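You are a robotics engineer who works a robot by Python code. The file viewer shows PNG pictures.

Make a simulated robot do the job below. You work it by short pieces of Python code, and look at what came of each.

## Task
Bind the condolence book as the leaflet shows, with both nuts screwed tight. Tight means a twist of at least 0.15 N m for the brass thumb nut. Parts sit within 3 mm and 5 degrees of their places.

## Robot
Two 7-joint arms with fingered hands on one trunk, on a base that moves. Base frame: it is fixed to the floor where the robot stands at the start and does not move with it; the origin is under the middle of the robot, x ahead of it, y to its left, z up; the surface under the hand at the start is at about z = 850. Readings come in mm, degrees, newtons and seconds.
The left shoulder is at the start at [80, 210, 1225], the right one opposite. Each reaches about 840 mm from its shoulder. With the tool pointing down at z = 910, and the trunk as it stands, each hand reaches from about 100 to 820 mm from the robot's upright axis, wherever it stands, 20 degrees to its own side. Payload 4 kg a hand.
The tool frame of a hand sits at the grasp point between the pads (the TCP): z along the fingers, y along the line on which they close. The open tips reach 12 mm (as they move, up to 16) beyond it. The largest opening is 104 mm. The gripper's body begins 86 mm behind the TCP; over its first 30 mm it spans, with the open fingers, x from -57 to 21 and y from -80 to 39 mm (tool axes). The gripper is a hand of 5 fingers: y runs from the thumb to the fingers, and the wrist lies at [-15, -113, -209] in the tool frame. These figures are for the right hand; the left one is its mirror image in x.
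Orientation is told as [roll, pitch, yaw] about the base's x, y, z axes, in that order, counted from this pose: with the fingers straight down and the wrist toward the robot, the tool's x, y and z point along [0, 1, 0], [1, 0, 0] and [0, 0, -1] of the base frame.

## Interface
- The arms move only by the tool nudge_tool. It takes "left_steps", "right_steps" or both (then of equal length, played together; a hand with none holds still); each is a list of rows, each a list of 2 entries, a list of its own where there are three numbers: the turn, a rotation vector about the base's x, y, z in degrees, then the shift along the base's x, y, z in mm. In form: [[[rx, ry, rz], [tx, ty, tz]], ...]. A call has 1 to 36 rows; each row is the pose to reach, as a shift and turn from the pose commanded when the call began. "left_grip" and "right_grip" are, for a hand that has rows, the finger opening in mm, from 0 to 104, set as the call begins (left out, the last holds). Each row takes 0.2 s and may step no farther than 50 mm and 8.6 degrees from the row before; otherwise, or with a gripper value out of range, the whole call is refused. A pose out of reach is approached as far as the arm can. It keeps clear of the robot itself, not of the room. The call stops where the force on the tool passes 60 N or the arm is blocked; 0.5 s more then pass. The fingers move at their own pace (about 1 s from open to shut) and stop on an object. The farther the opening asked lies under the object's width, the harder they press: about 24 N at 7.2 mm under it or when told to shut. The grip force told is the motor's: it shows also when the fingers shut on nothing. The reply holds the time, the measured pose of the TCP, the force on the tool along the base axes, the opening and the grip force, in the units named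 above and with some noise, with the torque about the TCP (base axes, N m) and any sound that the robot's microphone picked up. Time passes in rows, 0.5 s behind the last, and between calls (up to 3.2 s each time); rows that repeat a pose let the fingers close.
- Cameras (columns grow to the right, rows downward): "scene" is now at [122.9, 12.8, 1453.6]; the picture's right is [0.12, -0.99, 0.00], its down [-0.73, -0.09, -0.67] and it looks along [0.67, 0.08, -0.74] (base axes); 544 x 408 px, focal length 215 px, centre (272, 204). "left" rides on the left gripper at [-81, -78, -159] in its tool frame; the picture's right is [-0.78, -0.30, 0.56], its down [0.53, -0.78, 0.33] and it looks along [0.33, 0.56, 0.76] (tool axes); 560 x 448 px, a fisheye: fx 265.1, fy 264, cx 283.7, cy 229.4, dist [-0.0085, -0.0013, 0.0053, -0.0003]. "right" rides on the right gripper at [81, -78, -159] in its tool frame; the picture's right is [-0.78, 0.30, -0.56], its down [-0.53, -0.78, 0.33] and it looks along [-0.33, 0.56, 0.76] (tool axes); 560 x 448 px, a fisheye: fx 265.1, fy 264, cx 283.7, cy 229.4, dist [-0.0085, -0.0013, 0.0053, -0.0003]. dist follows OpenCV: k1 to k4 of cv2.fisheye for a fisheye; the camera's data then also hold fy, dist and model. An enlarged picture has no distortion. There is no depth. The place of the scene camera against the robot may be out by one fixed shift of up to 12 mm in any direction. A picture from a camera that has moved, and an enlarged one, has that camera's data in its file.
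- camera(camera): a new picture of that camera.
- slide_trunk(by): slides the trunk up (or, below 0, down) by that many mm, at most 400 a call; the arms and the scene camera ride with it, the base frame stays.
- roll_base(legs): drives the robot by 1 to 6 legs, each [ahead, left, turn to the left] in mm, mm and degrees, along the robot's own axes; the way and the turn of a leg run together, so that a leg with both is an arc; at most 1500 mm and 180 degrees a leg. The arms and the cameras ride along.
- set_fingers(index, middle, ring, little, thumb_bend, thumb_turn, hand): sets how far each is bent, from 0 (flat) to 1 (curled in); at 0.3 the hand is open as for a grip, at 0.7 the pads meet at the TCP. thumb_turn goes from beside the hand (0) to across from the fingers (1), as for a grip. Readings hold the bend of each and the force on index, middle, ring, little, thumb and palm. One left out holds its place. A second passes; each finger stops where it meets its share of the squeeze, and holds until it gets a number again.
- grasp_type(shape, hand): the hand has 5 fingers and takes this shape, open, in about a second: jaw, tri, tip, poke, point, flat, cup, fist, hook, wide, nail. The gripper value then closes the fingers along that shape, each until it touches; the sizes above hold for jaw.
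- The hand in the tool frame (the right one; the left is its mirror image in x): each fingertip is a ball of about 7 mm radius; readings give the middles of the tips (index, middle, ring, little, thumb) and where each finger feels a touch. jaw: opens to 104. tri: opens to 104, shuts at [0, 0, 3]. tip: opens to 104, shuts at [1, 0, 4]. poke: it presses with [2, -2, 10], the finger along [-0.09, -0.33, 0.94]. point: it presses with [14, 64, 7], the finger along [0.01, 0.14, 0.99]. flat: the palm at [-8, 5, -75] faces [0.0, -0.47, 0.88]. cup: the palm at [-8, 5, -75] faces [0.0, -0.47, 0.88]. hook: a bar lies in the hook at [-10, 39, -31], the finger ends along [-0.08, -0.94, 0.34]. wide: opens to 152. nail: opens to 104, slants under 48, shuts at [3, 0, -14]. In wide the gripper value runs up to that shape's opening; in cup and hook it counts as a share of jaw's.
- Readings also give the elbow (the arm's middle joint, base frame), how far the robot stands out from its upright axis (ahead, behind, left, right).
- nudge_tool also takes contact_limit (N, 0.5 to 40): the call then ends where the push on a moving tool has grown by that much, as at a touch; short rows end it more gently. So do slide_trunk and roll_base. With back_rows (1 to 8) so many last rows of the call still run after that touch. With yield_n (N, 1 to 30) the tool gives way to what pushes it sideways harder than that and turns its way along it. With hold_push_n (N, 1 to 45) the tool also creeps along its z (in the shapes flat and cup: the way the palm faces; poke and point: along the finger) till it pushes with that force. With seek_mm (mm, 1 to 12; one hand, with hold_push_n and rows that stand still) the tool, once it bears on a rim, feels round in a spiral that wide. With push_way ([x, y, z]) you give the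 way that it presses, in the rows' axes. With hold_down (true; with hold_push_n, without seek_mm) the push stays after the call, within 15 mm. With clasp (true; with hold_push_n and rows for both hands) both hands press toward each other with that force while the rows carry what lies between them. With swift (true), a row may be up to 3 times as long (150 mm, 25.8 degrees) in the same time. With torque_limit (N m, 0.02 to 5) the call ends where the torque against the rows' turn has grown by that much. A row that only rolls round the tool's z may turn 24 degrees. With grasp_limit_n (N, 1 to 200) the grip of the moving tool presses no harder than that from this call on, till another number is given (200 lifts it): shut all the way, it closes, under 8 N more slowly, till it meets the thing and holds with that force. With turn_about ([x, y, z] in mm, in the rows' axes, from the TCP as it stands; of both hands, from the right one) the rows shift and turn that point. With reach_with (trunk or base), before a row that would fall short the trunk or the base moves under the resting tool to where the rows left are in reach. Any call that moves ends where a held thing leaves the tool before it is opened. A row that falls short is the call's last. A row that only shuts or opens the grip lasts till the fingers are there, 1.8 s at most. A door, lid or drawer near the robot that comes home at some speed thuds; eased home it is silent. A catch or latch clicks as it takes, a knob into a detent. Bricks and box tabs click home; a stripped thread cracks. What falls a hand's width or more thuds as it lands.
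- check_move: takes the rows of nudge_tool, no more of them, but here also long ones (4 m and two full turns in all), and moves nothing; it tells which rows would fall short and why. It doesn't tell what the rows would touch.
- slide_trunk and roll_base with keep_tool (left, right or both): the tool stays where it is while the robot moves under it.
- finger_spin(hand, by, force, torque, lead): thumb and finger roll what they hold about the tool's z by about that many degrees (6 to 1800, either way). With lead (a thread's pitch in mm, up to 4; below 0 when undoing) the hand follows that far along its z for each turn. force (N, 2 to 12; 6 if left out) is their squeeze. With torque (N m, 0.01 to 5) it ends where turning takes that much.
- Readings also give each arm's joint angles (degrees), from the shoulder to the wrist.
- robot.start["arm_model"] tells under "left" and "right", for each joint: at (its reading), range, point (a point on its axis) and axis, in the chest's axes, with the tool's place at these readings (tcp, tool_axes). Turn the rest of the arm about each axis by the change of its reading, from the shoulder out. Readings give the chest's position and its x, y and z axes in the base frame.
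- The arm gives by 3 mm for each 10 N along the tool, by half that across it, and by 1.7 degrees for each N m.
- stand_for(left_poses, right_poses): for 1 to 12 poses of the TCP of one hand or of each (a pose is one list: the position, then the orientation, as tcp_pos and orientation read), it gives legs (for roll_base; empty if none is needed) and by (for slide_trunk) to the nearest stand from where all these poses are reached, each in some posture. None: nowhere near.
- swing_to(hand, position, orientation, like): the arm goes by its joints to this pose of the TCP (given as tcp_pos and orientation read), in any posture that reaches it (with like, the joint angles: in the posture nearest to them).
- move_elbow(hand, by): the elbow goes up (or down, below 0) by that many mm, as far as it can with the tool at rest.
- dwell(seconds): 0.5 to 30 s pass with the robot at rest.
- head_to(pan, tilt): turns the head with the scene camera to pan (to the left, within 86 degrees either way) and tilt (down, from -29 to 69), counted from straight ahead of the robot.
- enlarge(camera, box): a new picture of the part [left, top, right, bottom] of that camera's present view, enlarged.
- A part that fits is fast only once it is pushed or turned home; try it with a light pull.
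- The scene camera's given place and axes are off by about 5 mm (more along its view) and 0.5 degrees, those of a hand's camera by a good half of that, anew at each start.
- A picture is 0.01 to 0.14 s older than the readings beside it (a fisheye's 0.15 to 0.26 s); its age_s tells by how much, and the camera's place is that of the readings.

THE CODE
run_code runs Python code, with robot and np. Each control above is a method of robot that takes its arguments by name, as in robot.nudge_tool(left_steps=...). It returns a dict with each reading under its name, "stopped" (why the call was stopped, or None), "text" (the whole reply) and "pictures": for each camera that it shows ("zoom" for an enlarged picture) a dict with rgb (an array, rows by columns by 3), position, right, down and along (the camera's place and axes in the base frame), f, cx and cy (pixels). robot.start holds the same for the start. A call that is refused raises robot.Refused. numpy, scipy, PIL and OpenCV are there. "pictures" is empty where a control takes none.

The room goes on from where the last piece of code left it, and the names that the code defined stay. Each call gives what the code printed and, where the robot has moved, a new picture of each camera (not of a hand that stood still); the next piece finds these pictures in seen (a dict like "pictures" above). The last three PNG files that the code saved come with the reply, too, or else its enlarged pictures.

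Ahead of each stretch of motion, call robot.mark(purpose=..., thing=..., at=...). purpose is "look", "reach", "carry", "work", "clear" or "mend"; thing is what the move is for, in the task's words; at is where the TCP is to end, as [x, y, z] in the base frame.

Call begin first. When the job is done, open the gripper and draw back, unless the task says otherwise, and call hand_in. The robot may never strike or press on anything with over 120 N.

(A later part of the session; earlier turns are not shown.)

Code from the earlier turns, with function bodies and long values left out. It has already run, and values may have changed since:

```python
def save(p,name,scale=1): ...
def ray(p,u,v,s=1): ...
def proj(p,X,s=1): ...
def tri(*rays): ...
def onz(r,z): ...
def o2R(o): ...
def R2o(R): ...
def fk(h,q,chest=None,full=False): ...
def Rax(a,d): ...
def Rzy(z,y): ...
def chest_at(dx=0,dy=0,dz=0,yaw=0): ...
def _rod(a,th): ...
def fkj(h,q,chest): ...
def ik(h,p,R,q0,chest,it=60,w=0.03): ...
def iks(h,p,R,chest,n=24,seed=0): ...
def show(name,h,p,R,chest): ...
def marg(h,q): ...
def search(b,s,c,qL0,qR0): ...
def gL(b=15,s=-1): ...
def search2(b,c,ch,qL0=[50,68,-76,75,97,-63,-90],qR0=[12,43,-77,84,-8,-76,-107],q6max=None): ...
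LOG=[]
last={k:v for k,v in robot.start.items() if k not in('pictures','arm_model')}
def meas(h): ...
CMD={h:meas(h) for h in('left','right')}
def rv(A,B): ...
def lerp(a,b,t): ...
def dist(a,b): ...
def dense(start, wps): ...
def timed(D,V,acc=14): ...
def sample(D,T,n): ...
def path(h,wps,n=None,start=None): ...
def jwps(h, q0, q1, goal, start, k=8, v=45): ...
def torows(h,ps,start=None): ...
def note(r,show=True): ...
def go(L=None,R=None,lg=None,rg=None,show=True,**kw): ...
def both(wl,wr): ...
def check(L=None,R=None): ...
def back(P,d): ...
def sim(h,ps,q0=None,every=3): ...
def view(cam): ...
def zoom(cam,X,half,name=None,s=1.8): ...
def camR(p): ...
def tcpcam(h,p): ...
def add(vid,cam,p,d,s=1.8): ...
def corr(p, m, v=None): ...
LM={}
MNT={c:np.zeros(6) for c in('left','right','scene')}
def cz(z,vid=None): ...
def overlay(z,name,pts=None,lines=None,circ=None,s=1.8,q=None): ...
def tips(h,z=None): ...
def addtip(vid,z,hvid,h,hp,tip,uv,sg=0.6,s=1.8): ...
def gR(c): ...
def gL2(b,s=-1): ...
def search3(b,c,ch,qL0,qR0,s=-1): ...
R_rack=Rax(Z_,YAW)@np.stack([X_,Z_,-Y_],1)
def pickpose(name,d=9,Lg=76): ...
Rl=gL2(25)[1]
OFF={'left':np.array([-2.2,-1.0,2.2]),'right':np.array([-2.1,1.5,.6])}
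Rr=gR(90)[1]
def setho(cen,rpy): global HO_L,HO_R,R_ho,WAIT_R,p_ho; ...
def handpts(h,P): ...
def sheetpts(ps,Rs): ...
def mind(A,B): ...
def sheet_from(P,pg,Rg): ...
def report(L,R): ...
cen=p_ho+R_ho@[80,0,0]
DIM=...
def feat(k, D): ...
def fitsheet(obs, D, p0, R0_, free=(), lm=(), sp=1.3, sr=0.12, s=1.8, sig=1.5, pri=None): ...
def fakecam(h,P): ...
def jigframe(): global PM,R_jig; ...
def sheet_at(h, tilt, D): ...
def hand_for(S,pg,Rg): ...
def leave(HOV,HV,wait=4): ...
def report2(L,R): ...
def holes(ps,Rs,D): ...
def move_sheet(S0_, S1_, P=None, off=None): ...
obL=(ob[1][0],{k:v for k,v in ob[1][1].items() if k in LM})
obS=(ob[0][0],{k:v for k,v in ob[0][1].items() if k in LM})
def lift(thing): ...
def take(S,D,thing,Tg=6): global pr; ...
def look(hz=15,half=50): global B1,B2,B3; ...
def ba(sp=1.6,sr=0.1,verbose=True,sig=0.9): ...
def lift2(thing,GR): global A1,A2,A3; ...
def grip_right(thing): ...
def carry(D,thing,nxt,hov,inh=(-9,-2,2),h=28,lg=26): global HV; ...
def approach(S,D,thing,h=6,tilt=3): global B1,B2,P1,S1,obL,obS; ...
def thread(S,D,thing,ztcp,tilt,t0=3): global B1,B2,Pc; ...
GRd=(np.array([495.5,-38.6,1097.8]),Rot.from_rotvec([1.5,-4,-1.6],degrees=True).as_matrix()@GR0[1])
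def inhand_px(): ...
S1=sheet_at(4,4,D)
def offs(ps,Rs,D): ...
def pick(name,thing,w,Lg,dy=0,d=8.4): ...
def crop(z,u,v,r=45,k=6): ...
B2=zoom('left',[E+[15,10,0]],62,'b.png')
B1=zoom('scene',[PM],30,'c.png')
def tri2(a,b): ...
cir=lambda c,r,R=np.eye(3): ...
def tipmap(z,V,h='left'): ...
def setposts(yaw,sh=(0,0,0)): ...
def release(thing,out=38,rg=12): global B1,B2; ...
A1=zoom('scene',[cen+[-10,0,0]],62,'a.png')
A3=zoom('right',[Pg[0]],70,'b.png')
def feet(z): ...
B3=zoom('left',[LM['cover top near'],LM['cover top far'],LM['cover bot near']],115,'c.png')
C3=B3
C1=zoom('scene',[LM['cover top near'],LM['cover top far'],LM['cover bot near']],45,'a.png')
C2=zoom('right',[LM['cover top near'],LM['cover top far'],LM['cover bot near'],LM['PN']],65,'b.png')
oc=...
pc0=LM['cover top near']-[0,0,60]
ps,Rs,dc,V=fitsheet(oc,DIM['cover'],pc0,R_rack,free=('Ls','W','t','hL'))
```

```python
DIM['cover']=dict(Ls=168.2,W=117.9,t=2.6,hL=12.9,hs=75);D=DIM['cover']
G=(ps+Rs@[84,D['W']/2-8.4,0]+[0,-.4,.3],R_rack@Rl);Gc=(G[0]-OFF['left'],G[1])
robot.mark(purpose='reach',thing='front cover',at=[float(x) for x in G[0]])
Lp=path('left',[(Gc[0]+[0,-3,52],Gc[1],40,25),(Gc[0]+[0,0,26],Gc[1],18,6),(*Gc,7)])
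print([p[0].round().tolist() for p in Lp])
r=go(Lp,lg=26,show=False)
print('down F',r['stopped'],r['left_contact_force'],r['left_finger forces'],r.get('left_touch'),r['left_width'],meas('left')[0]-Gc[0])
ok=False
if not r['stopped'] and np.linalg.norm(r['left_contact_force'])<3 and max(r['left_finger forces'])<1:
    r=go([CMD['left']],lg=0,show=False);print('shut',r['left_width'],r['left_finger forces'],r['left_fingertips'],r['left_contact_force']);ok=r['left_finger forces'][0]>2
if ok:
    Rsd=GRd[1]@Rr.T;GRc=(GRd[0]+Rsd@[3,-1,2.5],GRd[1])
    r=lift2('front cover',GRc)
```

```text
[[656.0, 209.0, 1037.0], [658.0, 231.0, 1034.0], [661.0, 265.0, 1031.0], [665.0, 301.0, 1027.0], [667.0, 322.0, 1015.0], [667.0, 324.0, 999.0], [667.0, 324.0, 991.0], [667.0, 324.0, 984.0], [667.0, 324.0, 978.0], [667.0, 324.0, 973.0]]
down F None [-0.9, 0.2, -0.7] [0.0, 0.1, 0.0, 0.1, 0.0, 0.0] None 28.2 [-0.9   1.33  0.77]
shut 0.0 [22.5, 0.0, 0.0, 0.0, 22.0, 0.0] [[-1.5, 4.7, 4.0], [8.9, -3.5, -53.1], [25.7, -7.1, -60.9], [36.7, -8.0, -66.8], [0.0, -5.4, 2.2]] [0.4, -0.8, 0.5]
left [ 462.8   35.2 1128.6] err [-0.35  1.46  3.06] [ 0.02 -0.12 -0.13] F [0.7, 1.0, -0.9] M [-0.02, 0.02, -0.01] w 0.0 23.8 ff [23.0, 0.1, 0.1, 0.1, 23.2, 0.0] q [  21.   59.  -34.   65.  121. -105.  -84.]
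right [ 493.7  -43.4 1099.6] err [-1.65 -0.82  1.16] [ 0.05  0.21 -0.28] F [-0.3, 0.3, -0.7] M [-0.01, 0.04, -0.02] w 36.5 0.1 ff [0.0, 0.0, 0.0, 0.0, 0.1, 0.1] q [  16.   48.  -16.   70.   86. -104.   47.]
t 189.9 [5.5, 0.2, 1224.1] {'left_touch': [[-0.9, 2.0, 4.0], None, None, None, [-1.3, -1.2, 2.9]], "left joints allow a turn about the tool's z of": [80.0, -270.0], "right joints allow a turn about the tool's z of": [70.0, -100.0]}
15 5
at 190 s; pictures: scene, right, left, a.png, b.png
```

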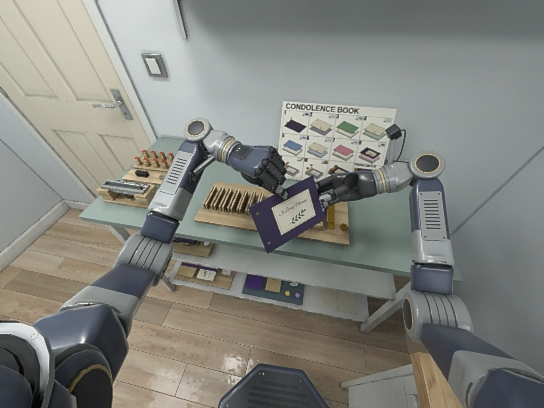

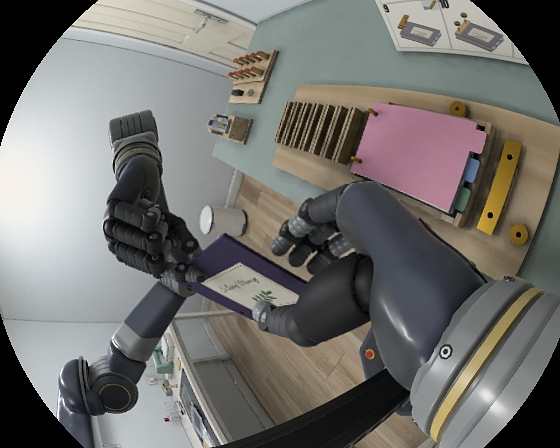

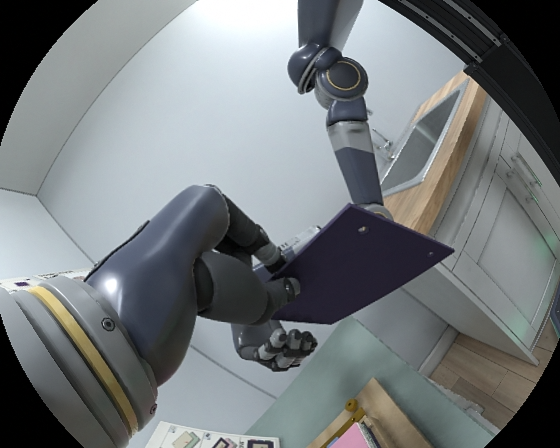

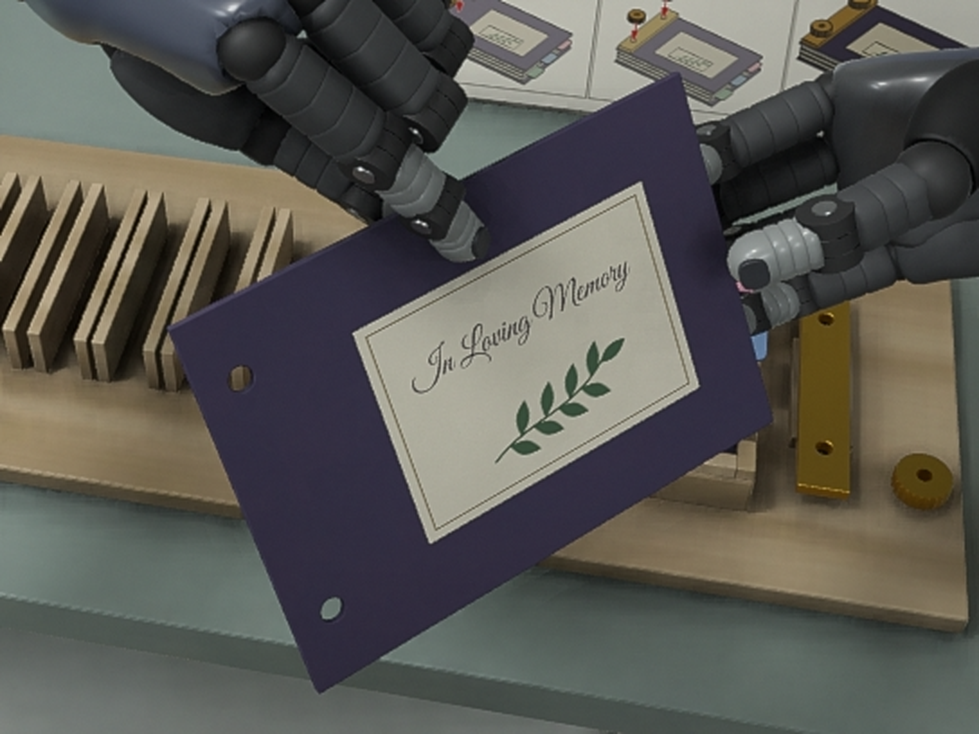

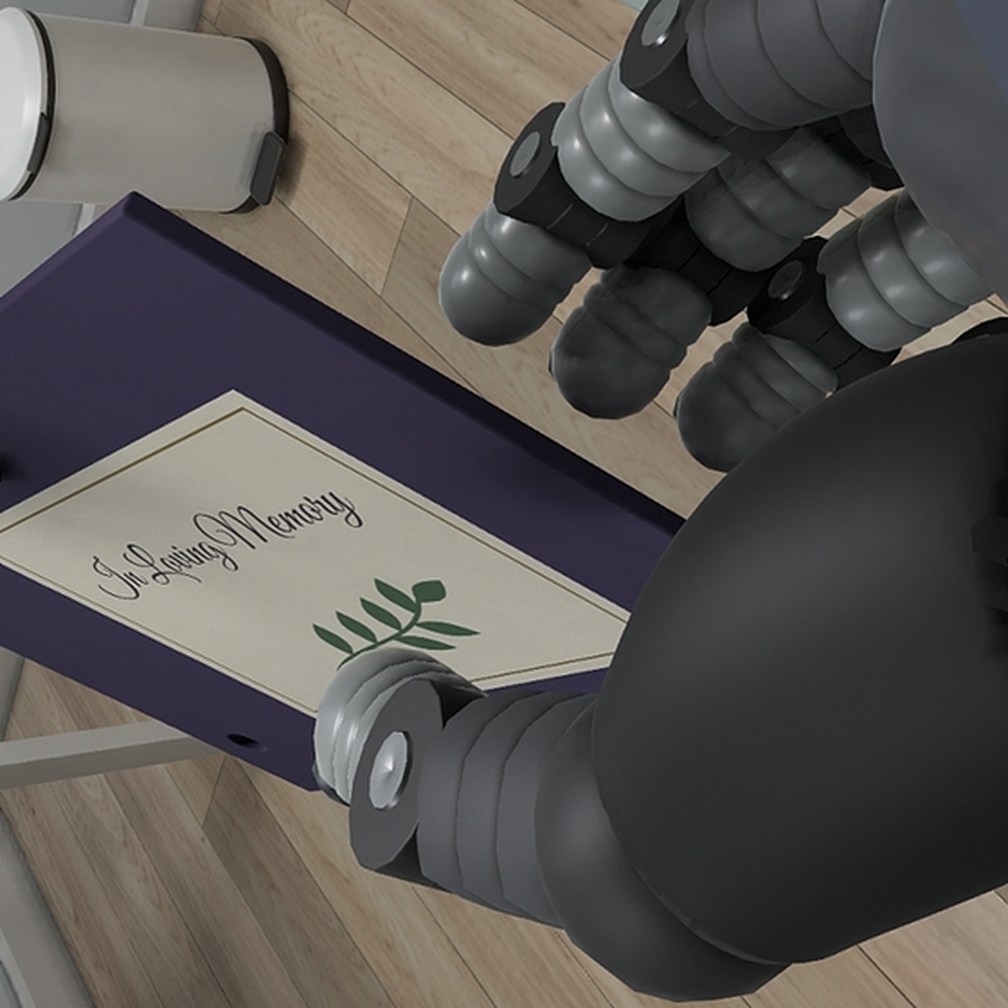

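```python
p00=GRc[0]-Rsd@[161,8,0]
oh=[(A1,{'stu':(168,331),'ftu':(678,75),'fbu':(773,421),'sbu':(319,693),'htu':(241,378),'hbu':(332,608)}),(A3,{'ftu':(125,209),'ftd':(133,191),'hbu':(245,741),'sbu':(311,791)})]
ps,Rs,d,V=fitsheet(oh,D,p00,Rsd)
T,q=tipmap(A3,V,'right');print((T-ps)@Rs)
pt,Rt=tcpcam('right',A3);print(Rs.T@(pt-ps),Rs.T@rv(Rt@Rr.T,Rs))
_=fitsheet(oh,D,ps,Rs,free=('W','hL','t'))
```

```text
rms 1.03 [] {}
   right [ 1.24  0.04 -0.22 -0.01 -0.01 -0.02]
   scene [-1.24 -0.04  0.22  0.01  0.04 -0.01]
[[157.72  14.24 -20.25]
 [159.08  -3.07 -20.81]
 [162.73 -18.95 -20.28]
 [173.8  -34.66 -22.74]
 [158.47   9.64  30.35]]
[161.07   8.48   5.24] [-1.13 -0.16  0.18]
rms 0.73 [] {'W': np.float64(117.93), 'hL': np.float64(12.97), 't': np.float64(2.09)}
   right [ 1.07  0.21 -0.28 -0.02 -0.02 -0.02]
   scene [-1.07 -0.21  0.28  0.01  0.04 -0.03]
at 190 s; pictures: none, as the robot has not moved
```

```python
Pg=(CMD['right'][0]+Rs@[-.7,-.5,-4.6],CMD['right'][1])
robot.mark(purpose='reach',thing='front cover',at=[float(x) for x in Pg[0]])
r=go(None,[Pg],rg=14,show=False);print(r['right_width'],r['right_finger forces'])
ok=grip_right('front cover');print(ok,last.get('right_touch'),last['left_finger forces'])
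A1=zoom('scene',[cen+[-10,0,0]],62,'a.png');A3=zoom('right',[Pg[0]],70,'b.png')
```

```text
20.4 [0.1, 0.0, 0.1, 0.0, 0.0, 0.0]
7.9 [11.1, 4.8, 0.7, 0.3, 16.5, 0.0] [[5.8, 9.4, 2.9], [-11.4, 8.9, 2.3], [-27.0, 8.8, -0.2], [-42.7, 8.9, -11.5], [2.1, -3.6, -1.2]] [0.0, 0.7, 0.1] [-0.4, 0.0, 0.1]
True [[7.1, 5.4, 3.4], [-11.5, 3.8, 2.1], [-27.0, 3.2, -0.9], None, [1.3, 2.2, -0.6]] [22.7, 0.0, 0.1, 0.0, 22.9, 0.0]
at 192 s; pictures: scene, right, a.png, b.png
```

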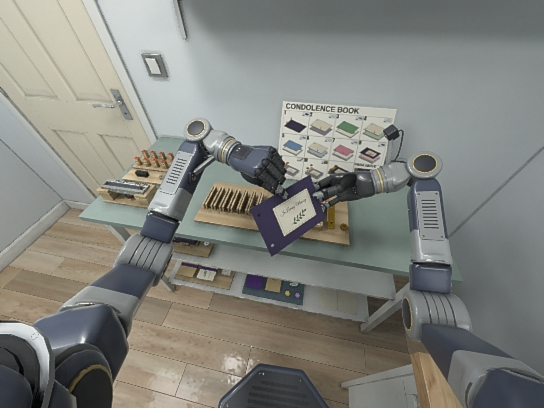

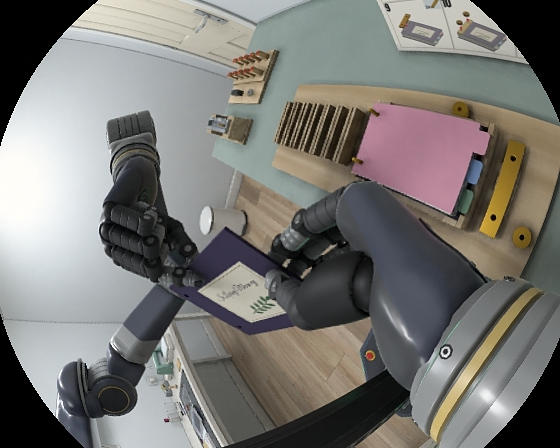

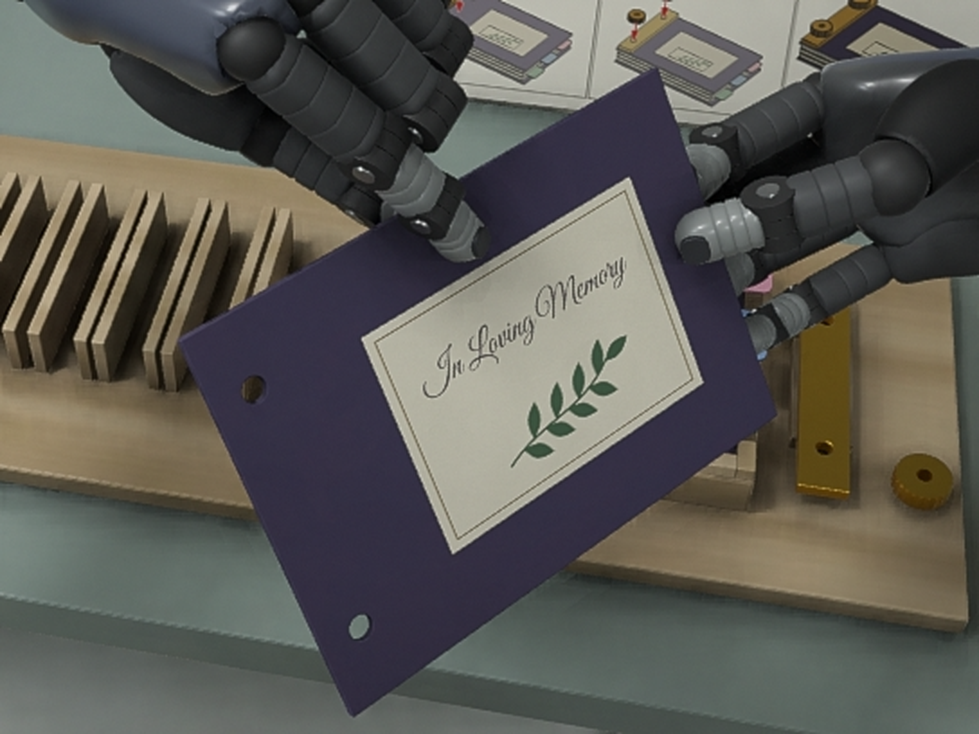

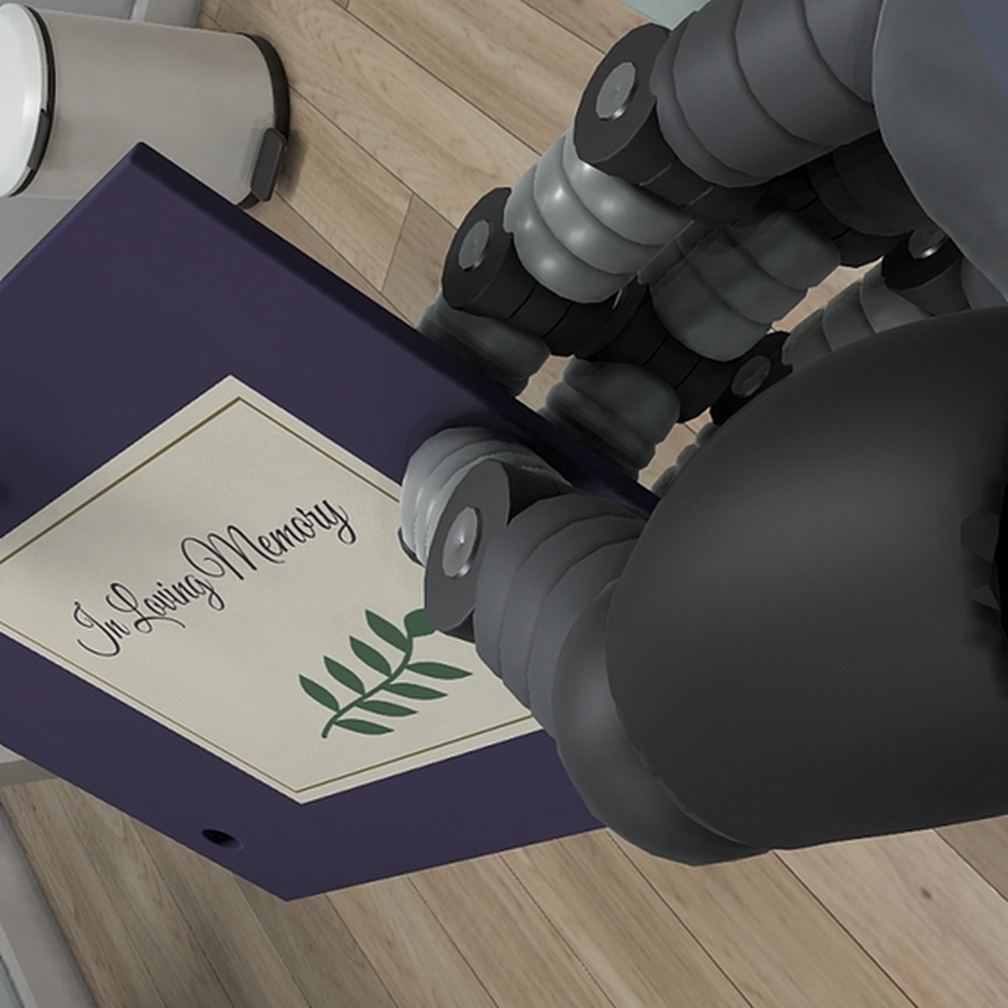

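```python
oh=[(A1,{'stu':(179,344),'ftu':(656,69),'fbu':(777,414),'sbu':(353,717),'htu':(253,389),'hbu':(360,627)}),(A3,{'ftu':(133,160),'ftd':(141,141),'hbu':(221,839),'sbu':(286,900)})]
ps,Rs,d,V=fitsheet(oh,D,ps,Rs)
T,q=tipmap(A3,V,'right');print((T-ps)@Rs)
pt,Rt=tcpcam('right',A3);print(Rs.T@(pt-ps),Rs.T@rv(Rt@Rr.T,Rs))
ps1,Rs1,d,V=fitsheet(oh[:1],D,ps,Rs);print(Rs1.T@(pt-ps1),Rs1.T@rv(Rt@Rr.T,Rs1))
```

```text
rms 0.87 [] {}
   right [ 0.5   0.47  0.06  0.01  0.01 -0.03]
   scene [-0.5  -0.47 -0.06 -0.02  0.01 -0.01]
[[157.86  13.51  -5.84]
 [158.13  -3.7   -6.3 ]
 [160.35 -19.34  -6.87]
 [171.35 -35.25  -6.74]
 [160.54   8.98   7.27]]
[159.67   6.59   4.02] [ 3.34 -5.86 -1.07]
rms 0.66 [] {}
   scene [ 0.  0. -0.  0. -0.  0.]
[159.58   6.13   5.01] [ 3.5  -5.83 -1.06]
at 192 s; pictures: none, as the robot has not moved
```

```python
S0=carry(D,'front cover',pickpose('pink',d=8.4,Lg=80),np.array([0,0,70]),inh=(-5,1,1),h=28,lg=26)
look(18,50)
```

```text
left [ 653.9  199.6 1039.3] err [-0.87  1.    1.72] [ 0.09 -0.11 -0.2 ] F [-0.2, 0.4, -0.3] M [0.03, -0.02, 0.0] w 27.6 0.0 ff [0.0, 0.0, 0.0, 0.1, 0.0, 0.0] q [ 31.  72. -46.  54.  83. -85. -91.]
right [646.8 -82.7 963.4] err [-1.61 -0.34  0.97] [-0.11  0.13 -0.33] F [-0.3, -0.9, 0.1] M [-0.03, -0.02, 0.0] w 4.6 24.2 ff [14.6, 5.1, 1.6, 0.7, 21.4, 0.0] q [ 15.  54. -18.  44.  63. -89.  94.]
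t 196.9 [5.9, 0.4, 1224.6] {'left_mean force': [-0.02, 0.01, -0.09], 'right_mean force': [-0.32, 0.42, 0.18], 'right_touch': [[9.9, 4.2, 3.6], [-10.4, 4.7, 2.9], [-27.4, 3.9, -1.2], [-41.6, 3.8, -7.2], [2.0, 0.9, 0.2]], "left joints allow a turn about the tool's z of": [90.0, -270.0], "right joints allow a turn about the tool's z of": [20.0, -130.0]}
[[10.2, 8.4, 3.4], [-11.7, 7.8, 2.9], [-29.1, 9.0, 0.3], [-41.7, 5.9, -11.8], [2.6, -4.1, 1.6]]
at 197 s; pictures: scene, right, left, a.png, b.png, c.png
```

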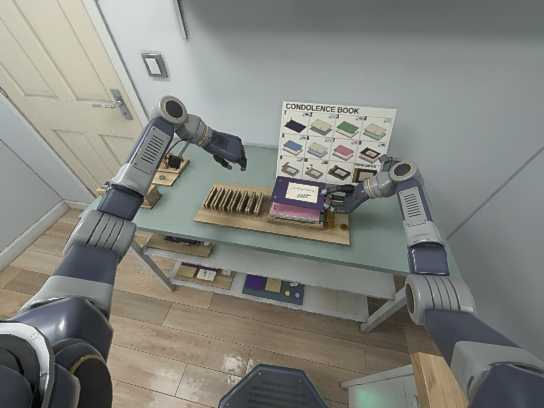

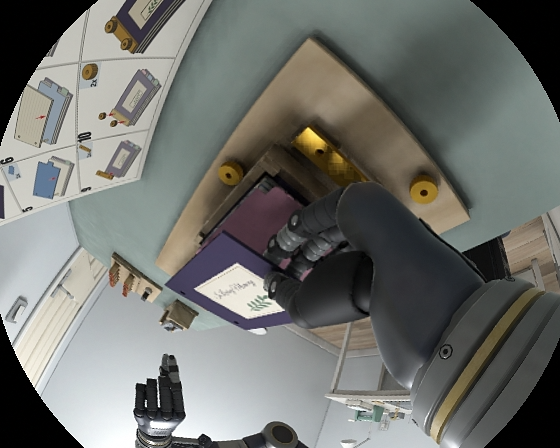

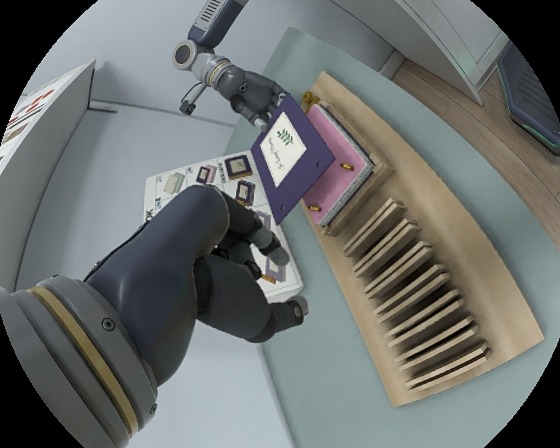

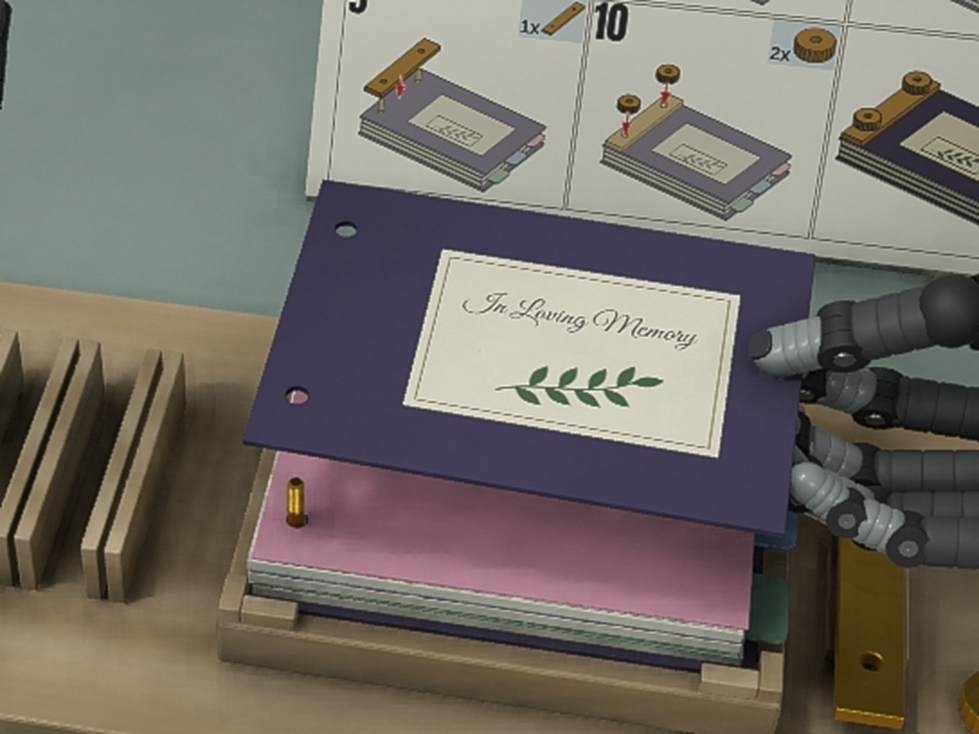

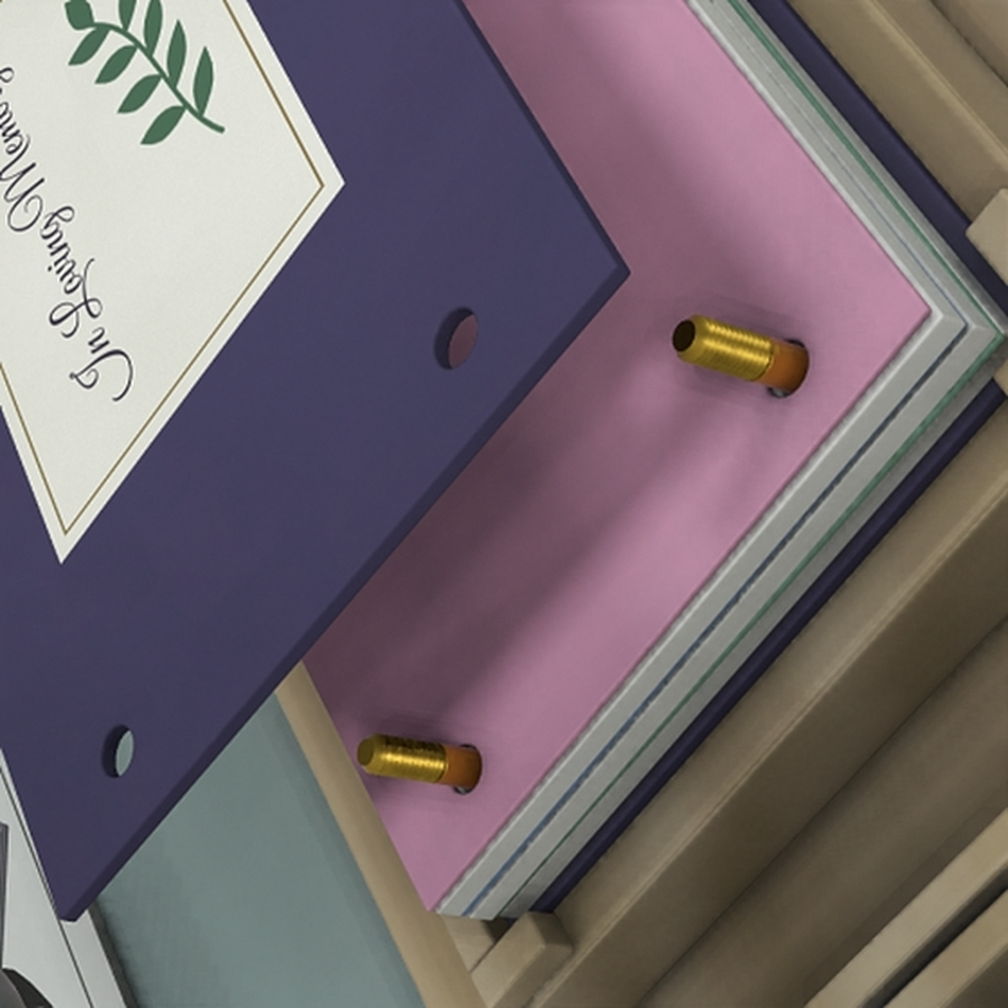

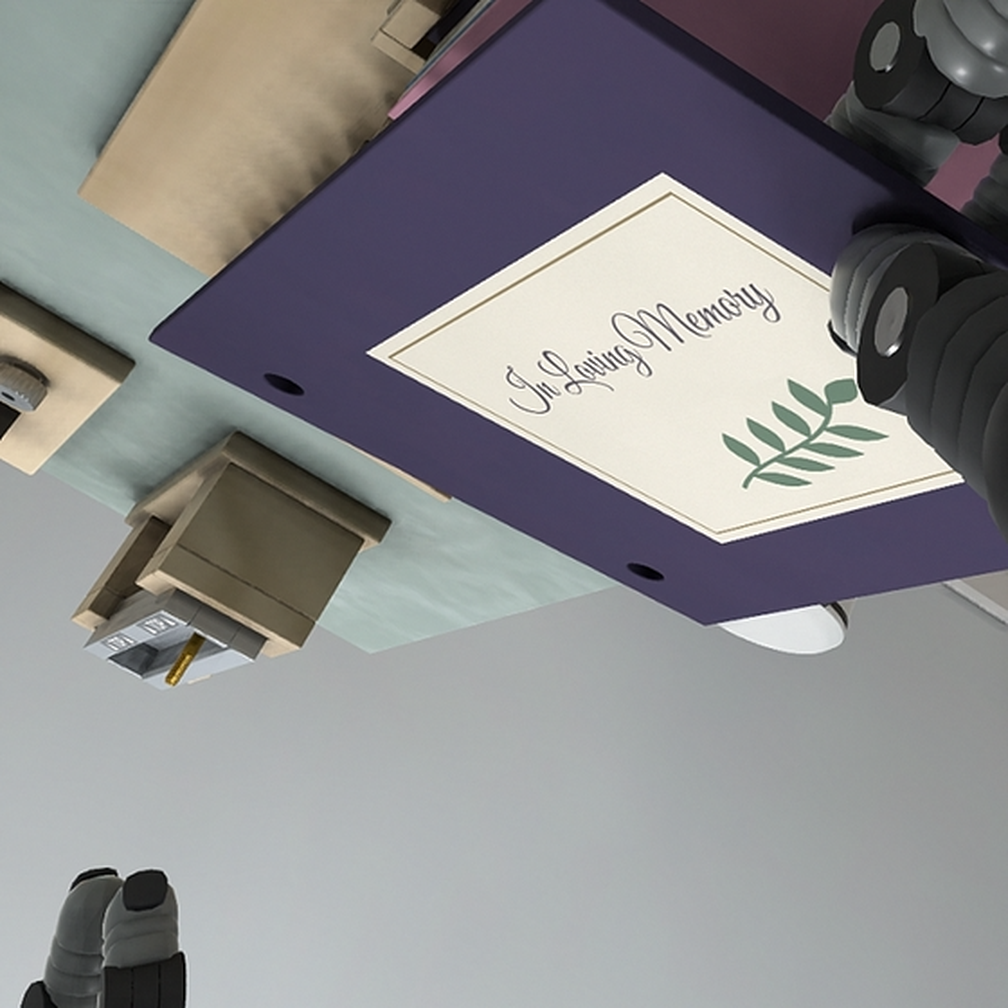

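```python
feet(908.1)
ob=[(B1,{'stu':(322,181),'ftu':(815,254),'fbu':(784,529),'sbu':(244,440),'htu':(346,230),'hbu':(296,395),'PN':(295,481),'gN':(296,521)}),
    (B2,{'hbu':(456,338),'htu':(118,751),'sbu':(615,267),'sbd':(631,272),'stu':(62,918),'std':(77,921),'PN':(684,335),'PF':(368,752),'gF':(467,768),'gN':(789,367)}),
    (B3,{'stu':(148,340),'htu':(284,384),'hbu':(645,572),'sbu':(704,625)})]
ps,Rs,dd,V=fitsheet(ob,D,*S0,free=('t',));holes(ps,Rs,dd)
ps,Rs,d,V=fitsheet(ob,D,*S0);holes(ps,Rs,D)
S=(ps,Rs);P1=move_sheet(S,sheet_at(5.5,9,D));print(P1, 'in-hand',Rs.T@(CMD['right'][0]+OFF['right']-ps),Rs.T@rv(CMD['right'][1]@Rr.T,Rs))
```

```text
rms 1.11 [('left', 'PF', [-3.3, -0.9]), ('left', 'gF', [3.3, -0.4])] {'t': np.float64(2.45)}
   left [ 1.35 -1.44 -0.84  0.03  0.04 -0.05]
   right [-0.41  1.24  0.28  0.02 -0.04  0.02]
   scene [-0.2  -0.25  0.22 -0.01 -0.02 -0.02]
PN hole - post (L,T,up) [-0.93  8.33 30.59]
PF hole - post (L,T,up) [ 1.67  8.07 36.05]
sheet turn about L,T,N [ 4.21  0.14 -1.98]
rms 1.13 [('left', 'PF', [-3.4, -0.9]), ('left', 'gF', [3.3, -0.4])] {}
   left [ 1.36 -1.42 -0.84  0.02  0.05 -0.05]
   right [-0.4   1.23  0.3   0.02 -0.04  0.02]
   scene [-0.21 -0.26  0.23 -0.   -0.02 -0.02]
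PN hole - post (L,T,up) [-0.91  8.34 30.54]
PF hole - post (L,T,up) [ 1.68  8.08 36.01]
sheet turn about L,T,N [ 4.22  0.16 -1.98]
(array([645.69, -79.43, 957.94]), array([[ 1.  , -0.  ,  0.05],
       [-0.05, -0.23,  0.97],
       [ 0.01, -0.97, -0.23]])) in-hand [160.52   5.08   2.72] [ 0.88 -4.1   1.26]
at 197 s; pictures: none, as the robot has not moved
```

```python
approach(S,D,'front cover',h=5.5,tilt=8);print(last['right_fingertips'])
```

```text
[645.66 -79.86 955.4 ]
None [-0.5, -0.6, 0.4] [13.4, 5.4, 1.1, 0.1, 19.2, 0.1] [-1.16  0.06  1.1 ]
[[5.7, 8.8, 3.3], [-10.5, 8.2, 3.2], [-27.1, 7.4, -0.8], [-42.4, 6.7, -12.0], [0.0, -3.7, 0.4]]
at 199 s; pictures: scene, right, a.png, b.png
```

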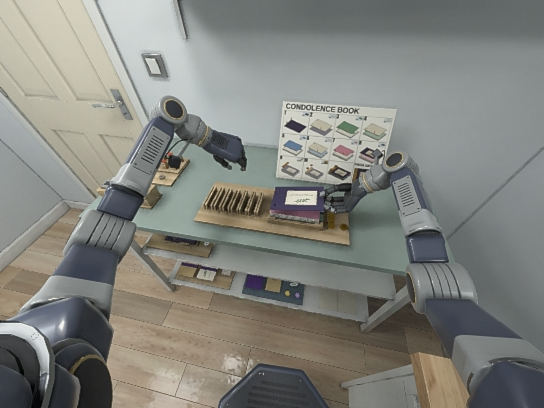

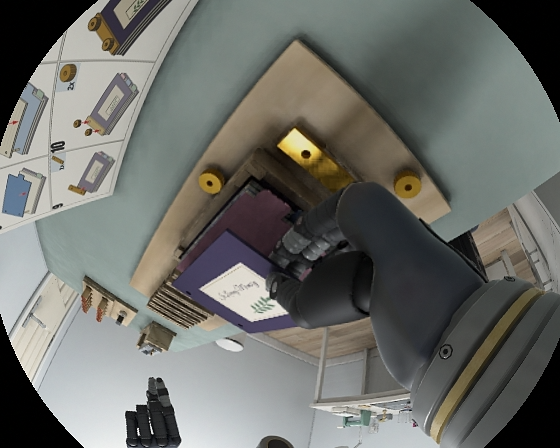

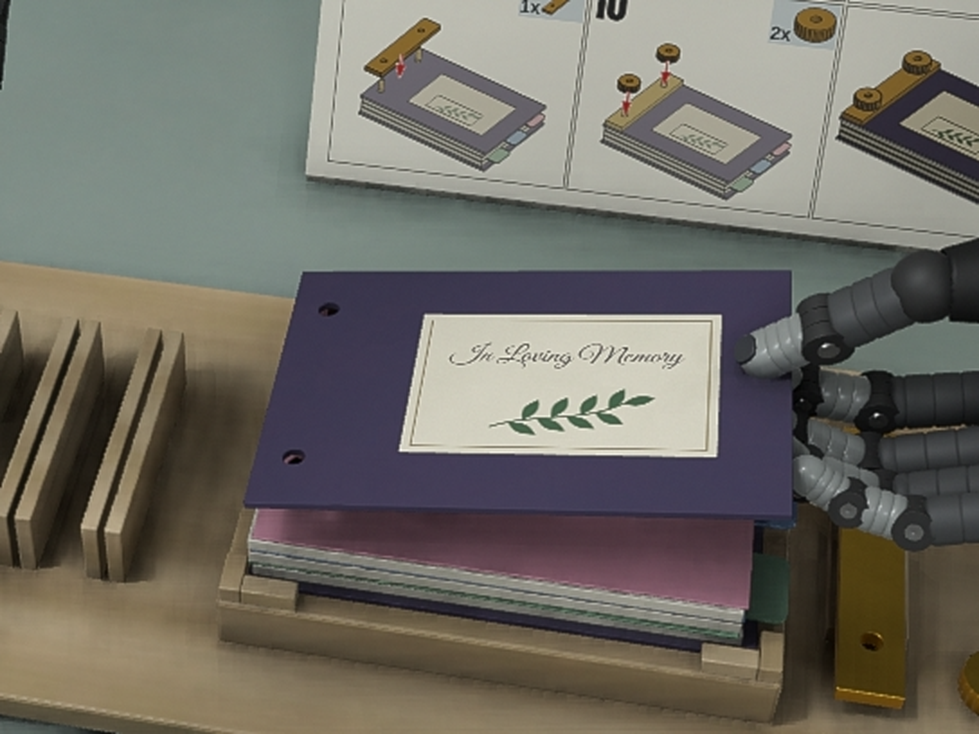

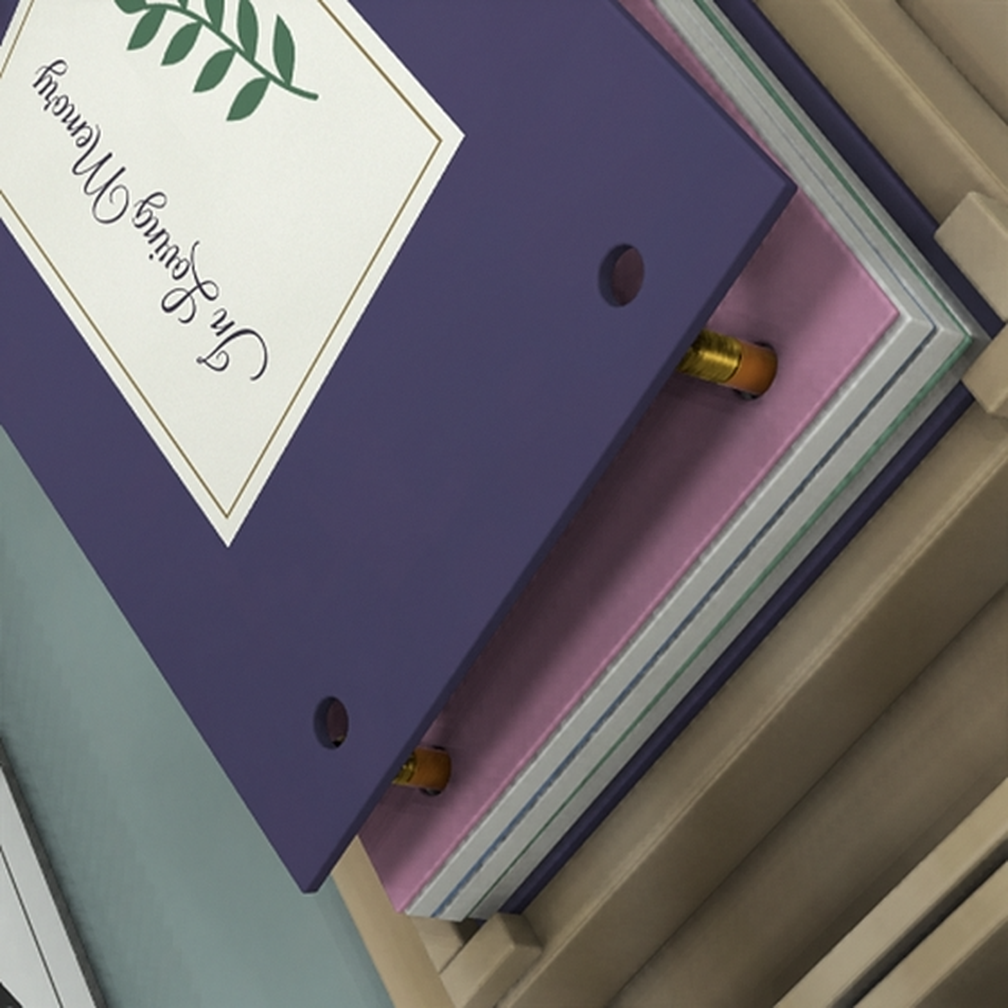

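```python
ob2=[(B1,{'stu':(302,271),'ftu':(791,270),'fbu':(793,514),'sbu':(243,502),'htu':(329,310),'hbu':(293,457)}),obS,
    (B2,{'hbu':(621,274),'htu':(331,722),'sbu':(781,186),'sbd':(798,190),'stu':(303,891),'std':(318,891),'gF':(437,771),'gN':(758,370)}),obL]
print(B2['position'],obL[0]['position'],B1['position'],obS[0]['position'],B2.get('age_s'),B1.get('age_s'))
ps,Rs,d,V=fitsheet(ob2,D,*S1);holes(ps,Rs,D)
print('in-hand',Rs.T@(CMD['right'][0]+OFF['right']-ps),Rs.T@rv(CMD['right'][1]@Rr.T,Rs))
for r in LOG[-4:]:print(r['time'],r['right_fingertips'],r['right_finger forces'],r['right_width'],r['right_bend'])
```

```text
[ 518.4  288.9 1149.6] [ 518.2  288.7 1149.7] [ 124.4   11.3 1453.2] [ 124.1   11.2 1453.2] 0.207 0.044
rms 1.6 [('left', 'gF', [0.5, -3.7]), ('left', 'PN', [-3.1, 1.1]), ('left', 'PF', [-4.2, -0.3]), ('left', 'gN', [1.5, 2.7])] {}
   left [ 1.17 -1.35 -0.94 -0.01  0.07 -0.02]
   scene [ 0.04 -0.1  -0.22  0.01 -0.07 -0.07]
PN hole - post (L,T,up) [ 1.01 -6.    8.39]
PF hole - post (L,T,up) [-0.73 -6.2   3.48]
sheet turn about L,T,N [-3.63 -8.03  1.59]
in-hand [160.6    6.3    2.76] [ 4.32 -4.12 -0.7 ]
190.7 [[6.7, 15.9, 4.6], [-10.7, 15.8, 4.1], [-28.5, 15.6, -0.8], [-43.6, 16.6, -12.1], [-0.2, -17.2, 2.9]] [0.1, 0.0, 0.1, 0.0, 0.0, 0.0] 20.4 [0.63, 0.63, 0.64, 0.64, 0.62, 1.0]
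192.1 [[5.8, 9.4, 2.9], [-11.4, 8.9, 2.3], [-27.0, 8.8, -0.2], [-42.7, 8.9, -11.5], [2.1, -3.6, -1.2]] [11.1, 4.8, 0.7, 0.3, 16.5, 0.0] 7.9 [0.7, 0.69, 0.69, 0.7, 0.68, 1.0]
196.9 [[10.2, 8.4, 3.4], [-11.7, 7.8, 2.9], [-29.1, 9.0, 0.3], [-41.7, 5.9, -11.8], [2.6, -4.1, 1.6]] [14.6, 5.1, 1.6, 0.7, 21.4, 0.0] 4.6 [0.7, 0.69, 0.69, 0.71, 0.69, 1.0]
198.8 [[5.7, 8.8, 3.3], [-10.5, 8.2, 3.2], [-27.1, 7.4, -0.8], [-42.4, 6.7, -12.0], [0.0, -3.7, 0.4]] [13.4, 5.4, 1.1, 0.1, 19.2, 0.1] 5.4 [0.7, 0.7, 0.7, 0.71, 0.69, 1.0]
at 199 s; pictures: none, as the robot has not moved
```

```python
approach((ps,Rs),D,'front cover',h=5,tilt=8);print(last['right_fingertips'],last['right_width'])
```

```text
[646.88 -80.02 954.95]
None [0.5, 0.3, 0.4] [13.3, 5.3, 1.0, 0.0, 19.3, 0.0] [-1.88 -0.18  1.45]
[[5.7, 8.8, 3.3], [-10.5, 8.2, 3.2], [-27.1, 7.4, -0.8], [-42.4, 6.7, -12.0], [0.0, -3.7, 0.4]] 5.4
at 200 s; pictures: scene, right, a.png, b.png
```

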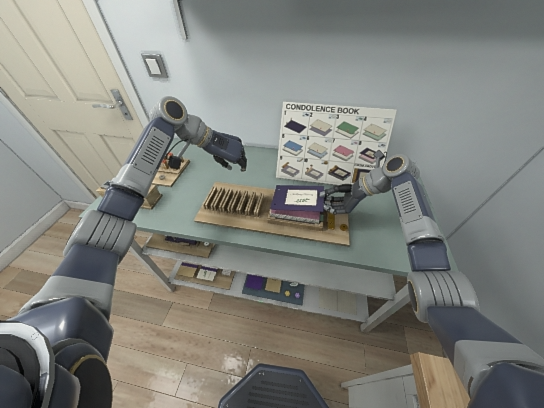

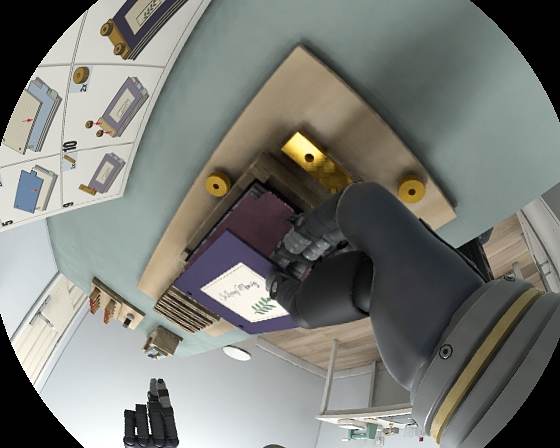

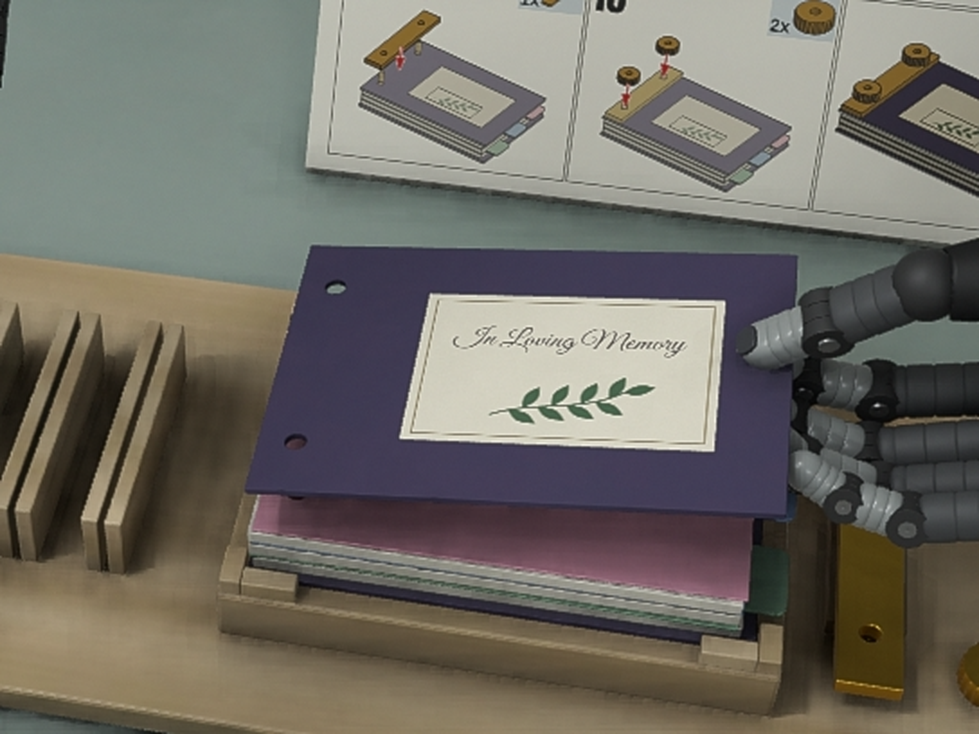

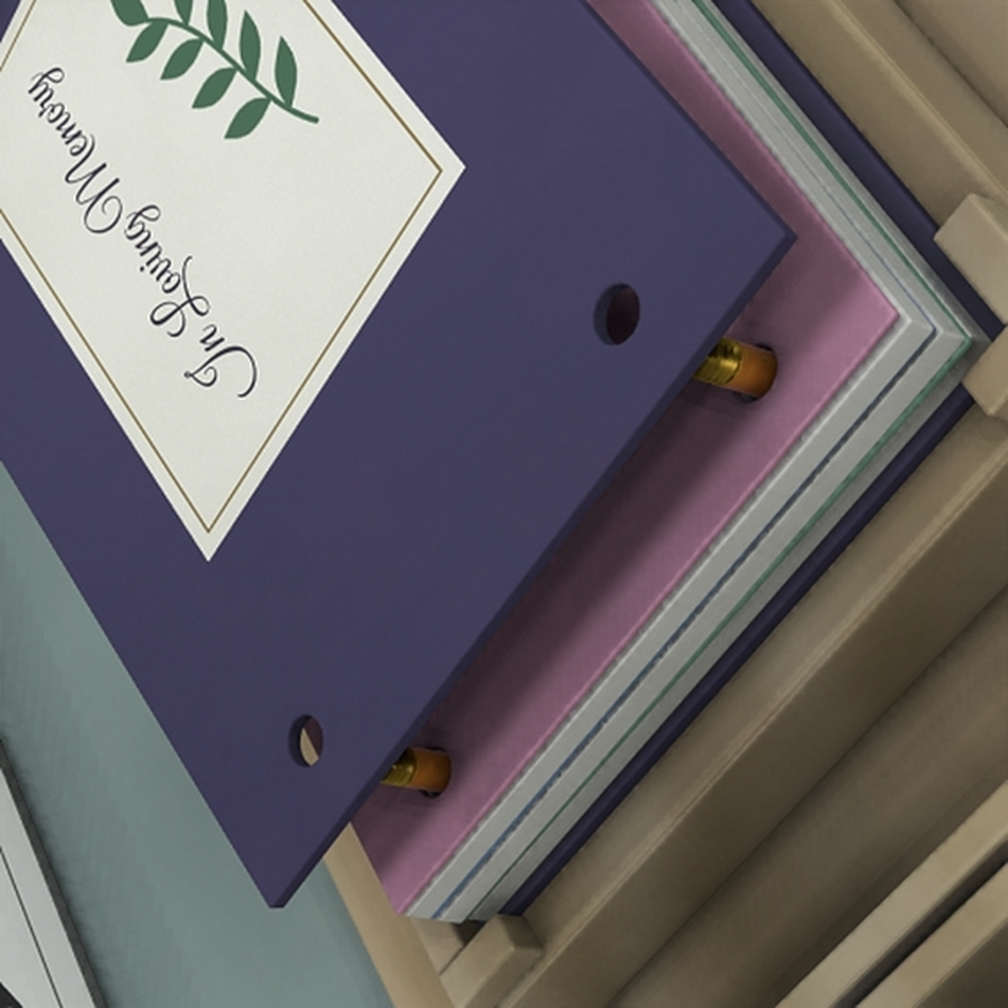

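```python
ob2=[(B1,{'stu':(310,246),'ftu':(797,255),'fbu':(786,513),'sbu':(246,488),'htu':(335,288),'hbu':(295,441)}),obS,
    (B2,{'hbu':(617,314),'htu':(306,741),'sbu':(781,235),'sbd':(797,238),'stu':(269,907),'std':(283,908),'gF':(437,771),'gN':(758,371)}),obL]
print(B2['position'],obL[0]['position'],B1['position'],obS[0]['position'])
ps,Rs,d,V=fitsheet(ob2,D,*S1);holes(ps,Rs,D)
print('in-hand',Rs.T@(CMD['right'][0]+OFF['right']-ps),Rs.T@rv(CMD['right'][1]@Rr.T,Rs))
ps_,Rs_,d,V_=fitsheet(ob2[:3],D,*S1);holes(ps_,Rs_,D)
q=corr(B2,MNT['left'],V['left'])
overlay(B2,'o.png',lines=[cir(LM['PN'],2.2),cir(LM['PF'],2.2),cir(LM['gN'],3.1),cir(LM['gF'],3.1),cir(ps+Rs@feat('hbu',D),3.8,Rs),cir(ps+Rs@feat('htu',D),3.8,Rs)],q=q)
```

```text
[ 518.5  288.8 1149.4] [ 518.2  288.7 1149.7] [ 124.4   11.3 1454.5] [ 124.1   11.2 1453.2]
rms 1.43 [('left', 'gF', [0.5, -3.6]), ('left', 'PF', [-3.3, -0.1]), ('left', 'gF', [3.3, 0.5]), ('left', 'gN', [2.2, 2.8])] {}
   left [ 1.27 -1.25 -0.75 -0.01  0.07 -0.04]
   scene [-0.19 -0.22 -0.15  0.   -0.02 -0.01]
PN hole - post (L,T,up) [ 0.5  -1.23  5.49]
PF hole - post (L,T,up) [ 0.09 -1.25  4.6 ]
sheet turn about L,T,N [-0.63 -7.78  0.36]
in-hand [160.34   6.48   3.39] [ 4.9  -4.35 -1.11]
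rms 0.92 [] {}
   left [ 0.81 -1.45 -0.85 -0.03  0.05 -0.02]
   scene [-0.28 -0.21 -0.08  0.   -0.02 -0.02]
PN hole - post (L,T,up) [ 0.54 -1.6   5.76]
PF hole - post (L,T,up) [ 0.18 -1.61  4.81]
sheet turn about L,T,N [-0.67 -7.82  0.33]
at 200 s; pictures: o.png
```

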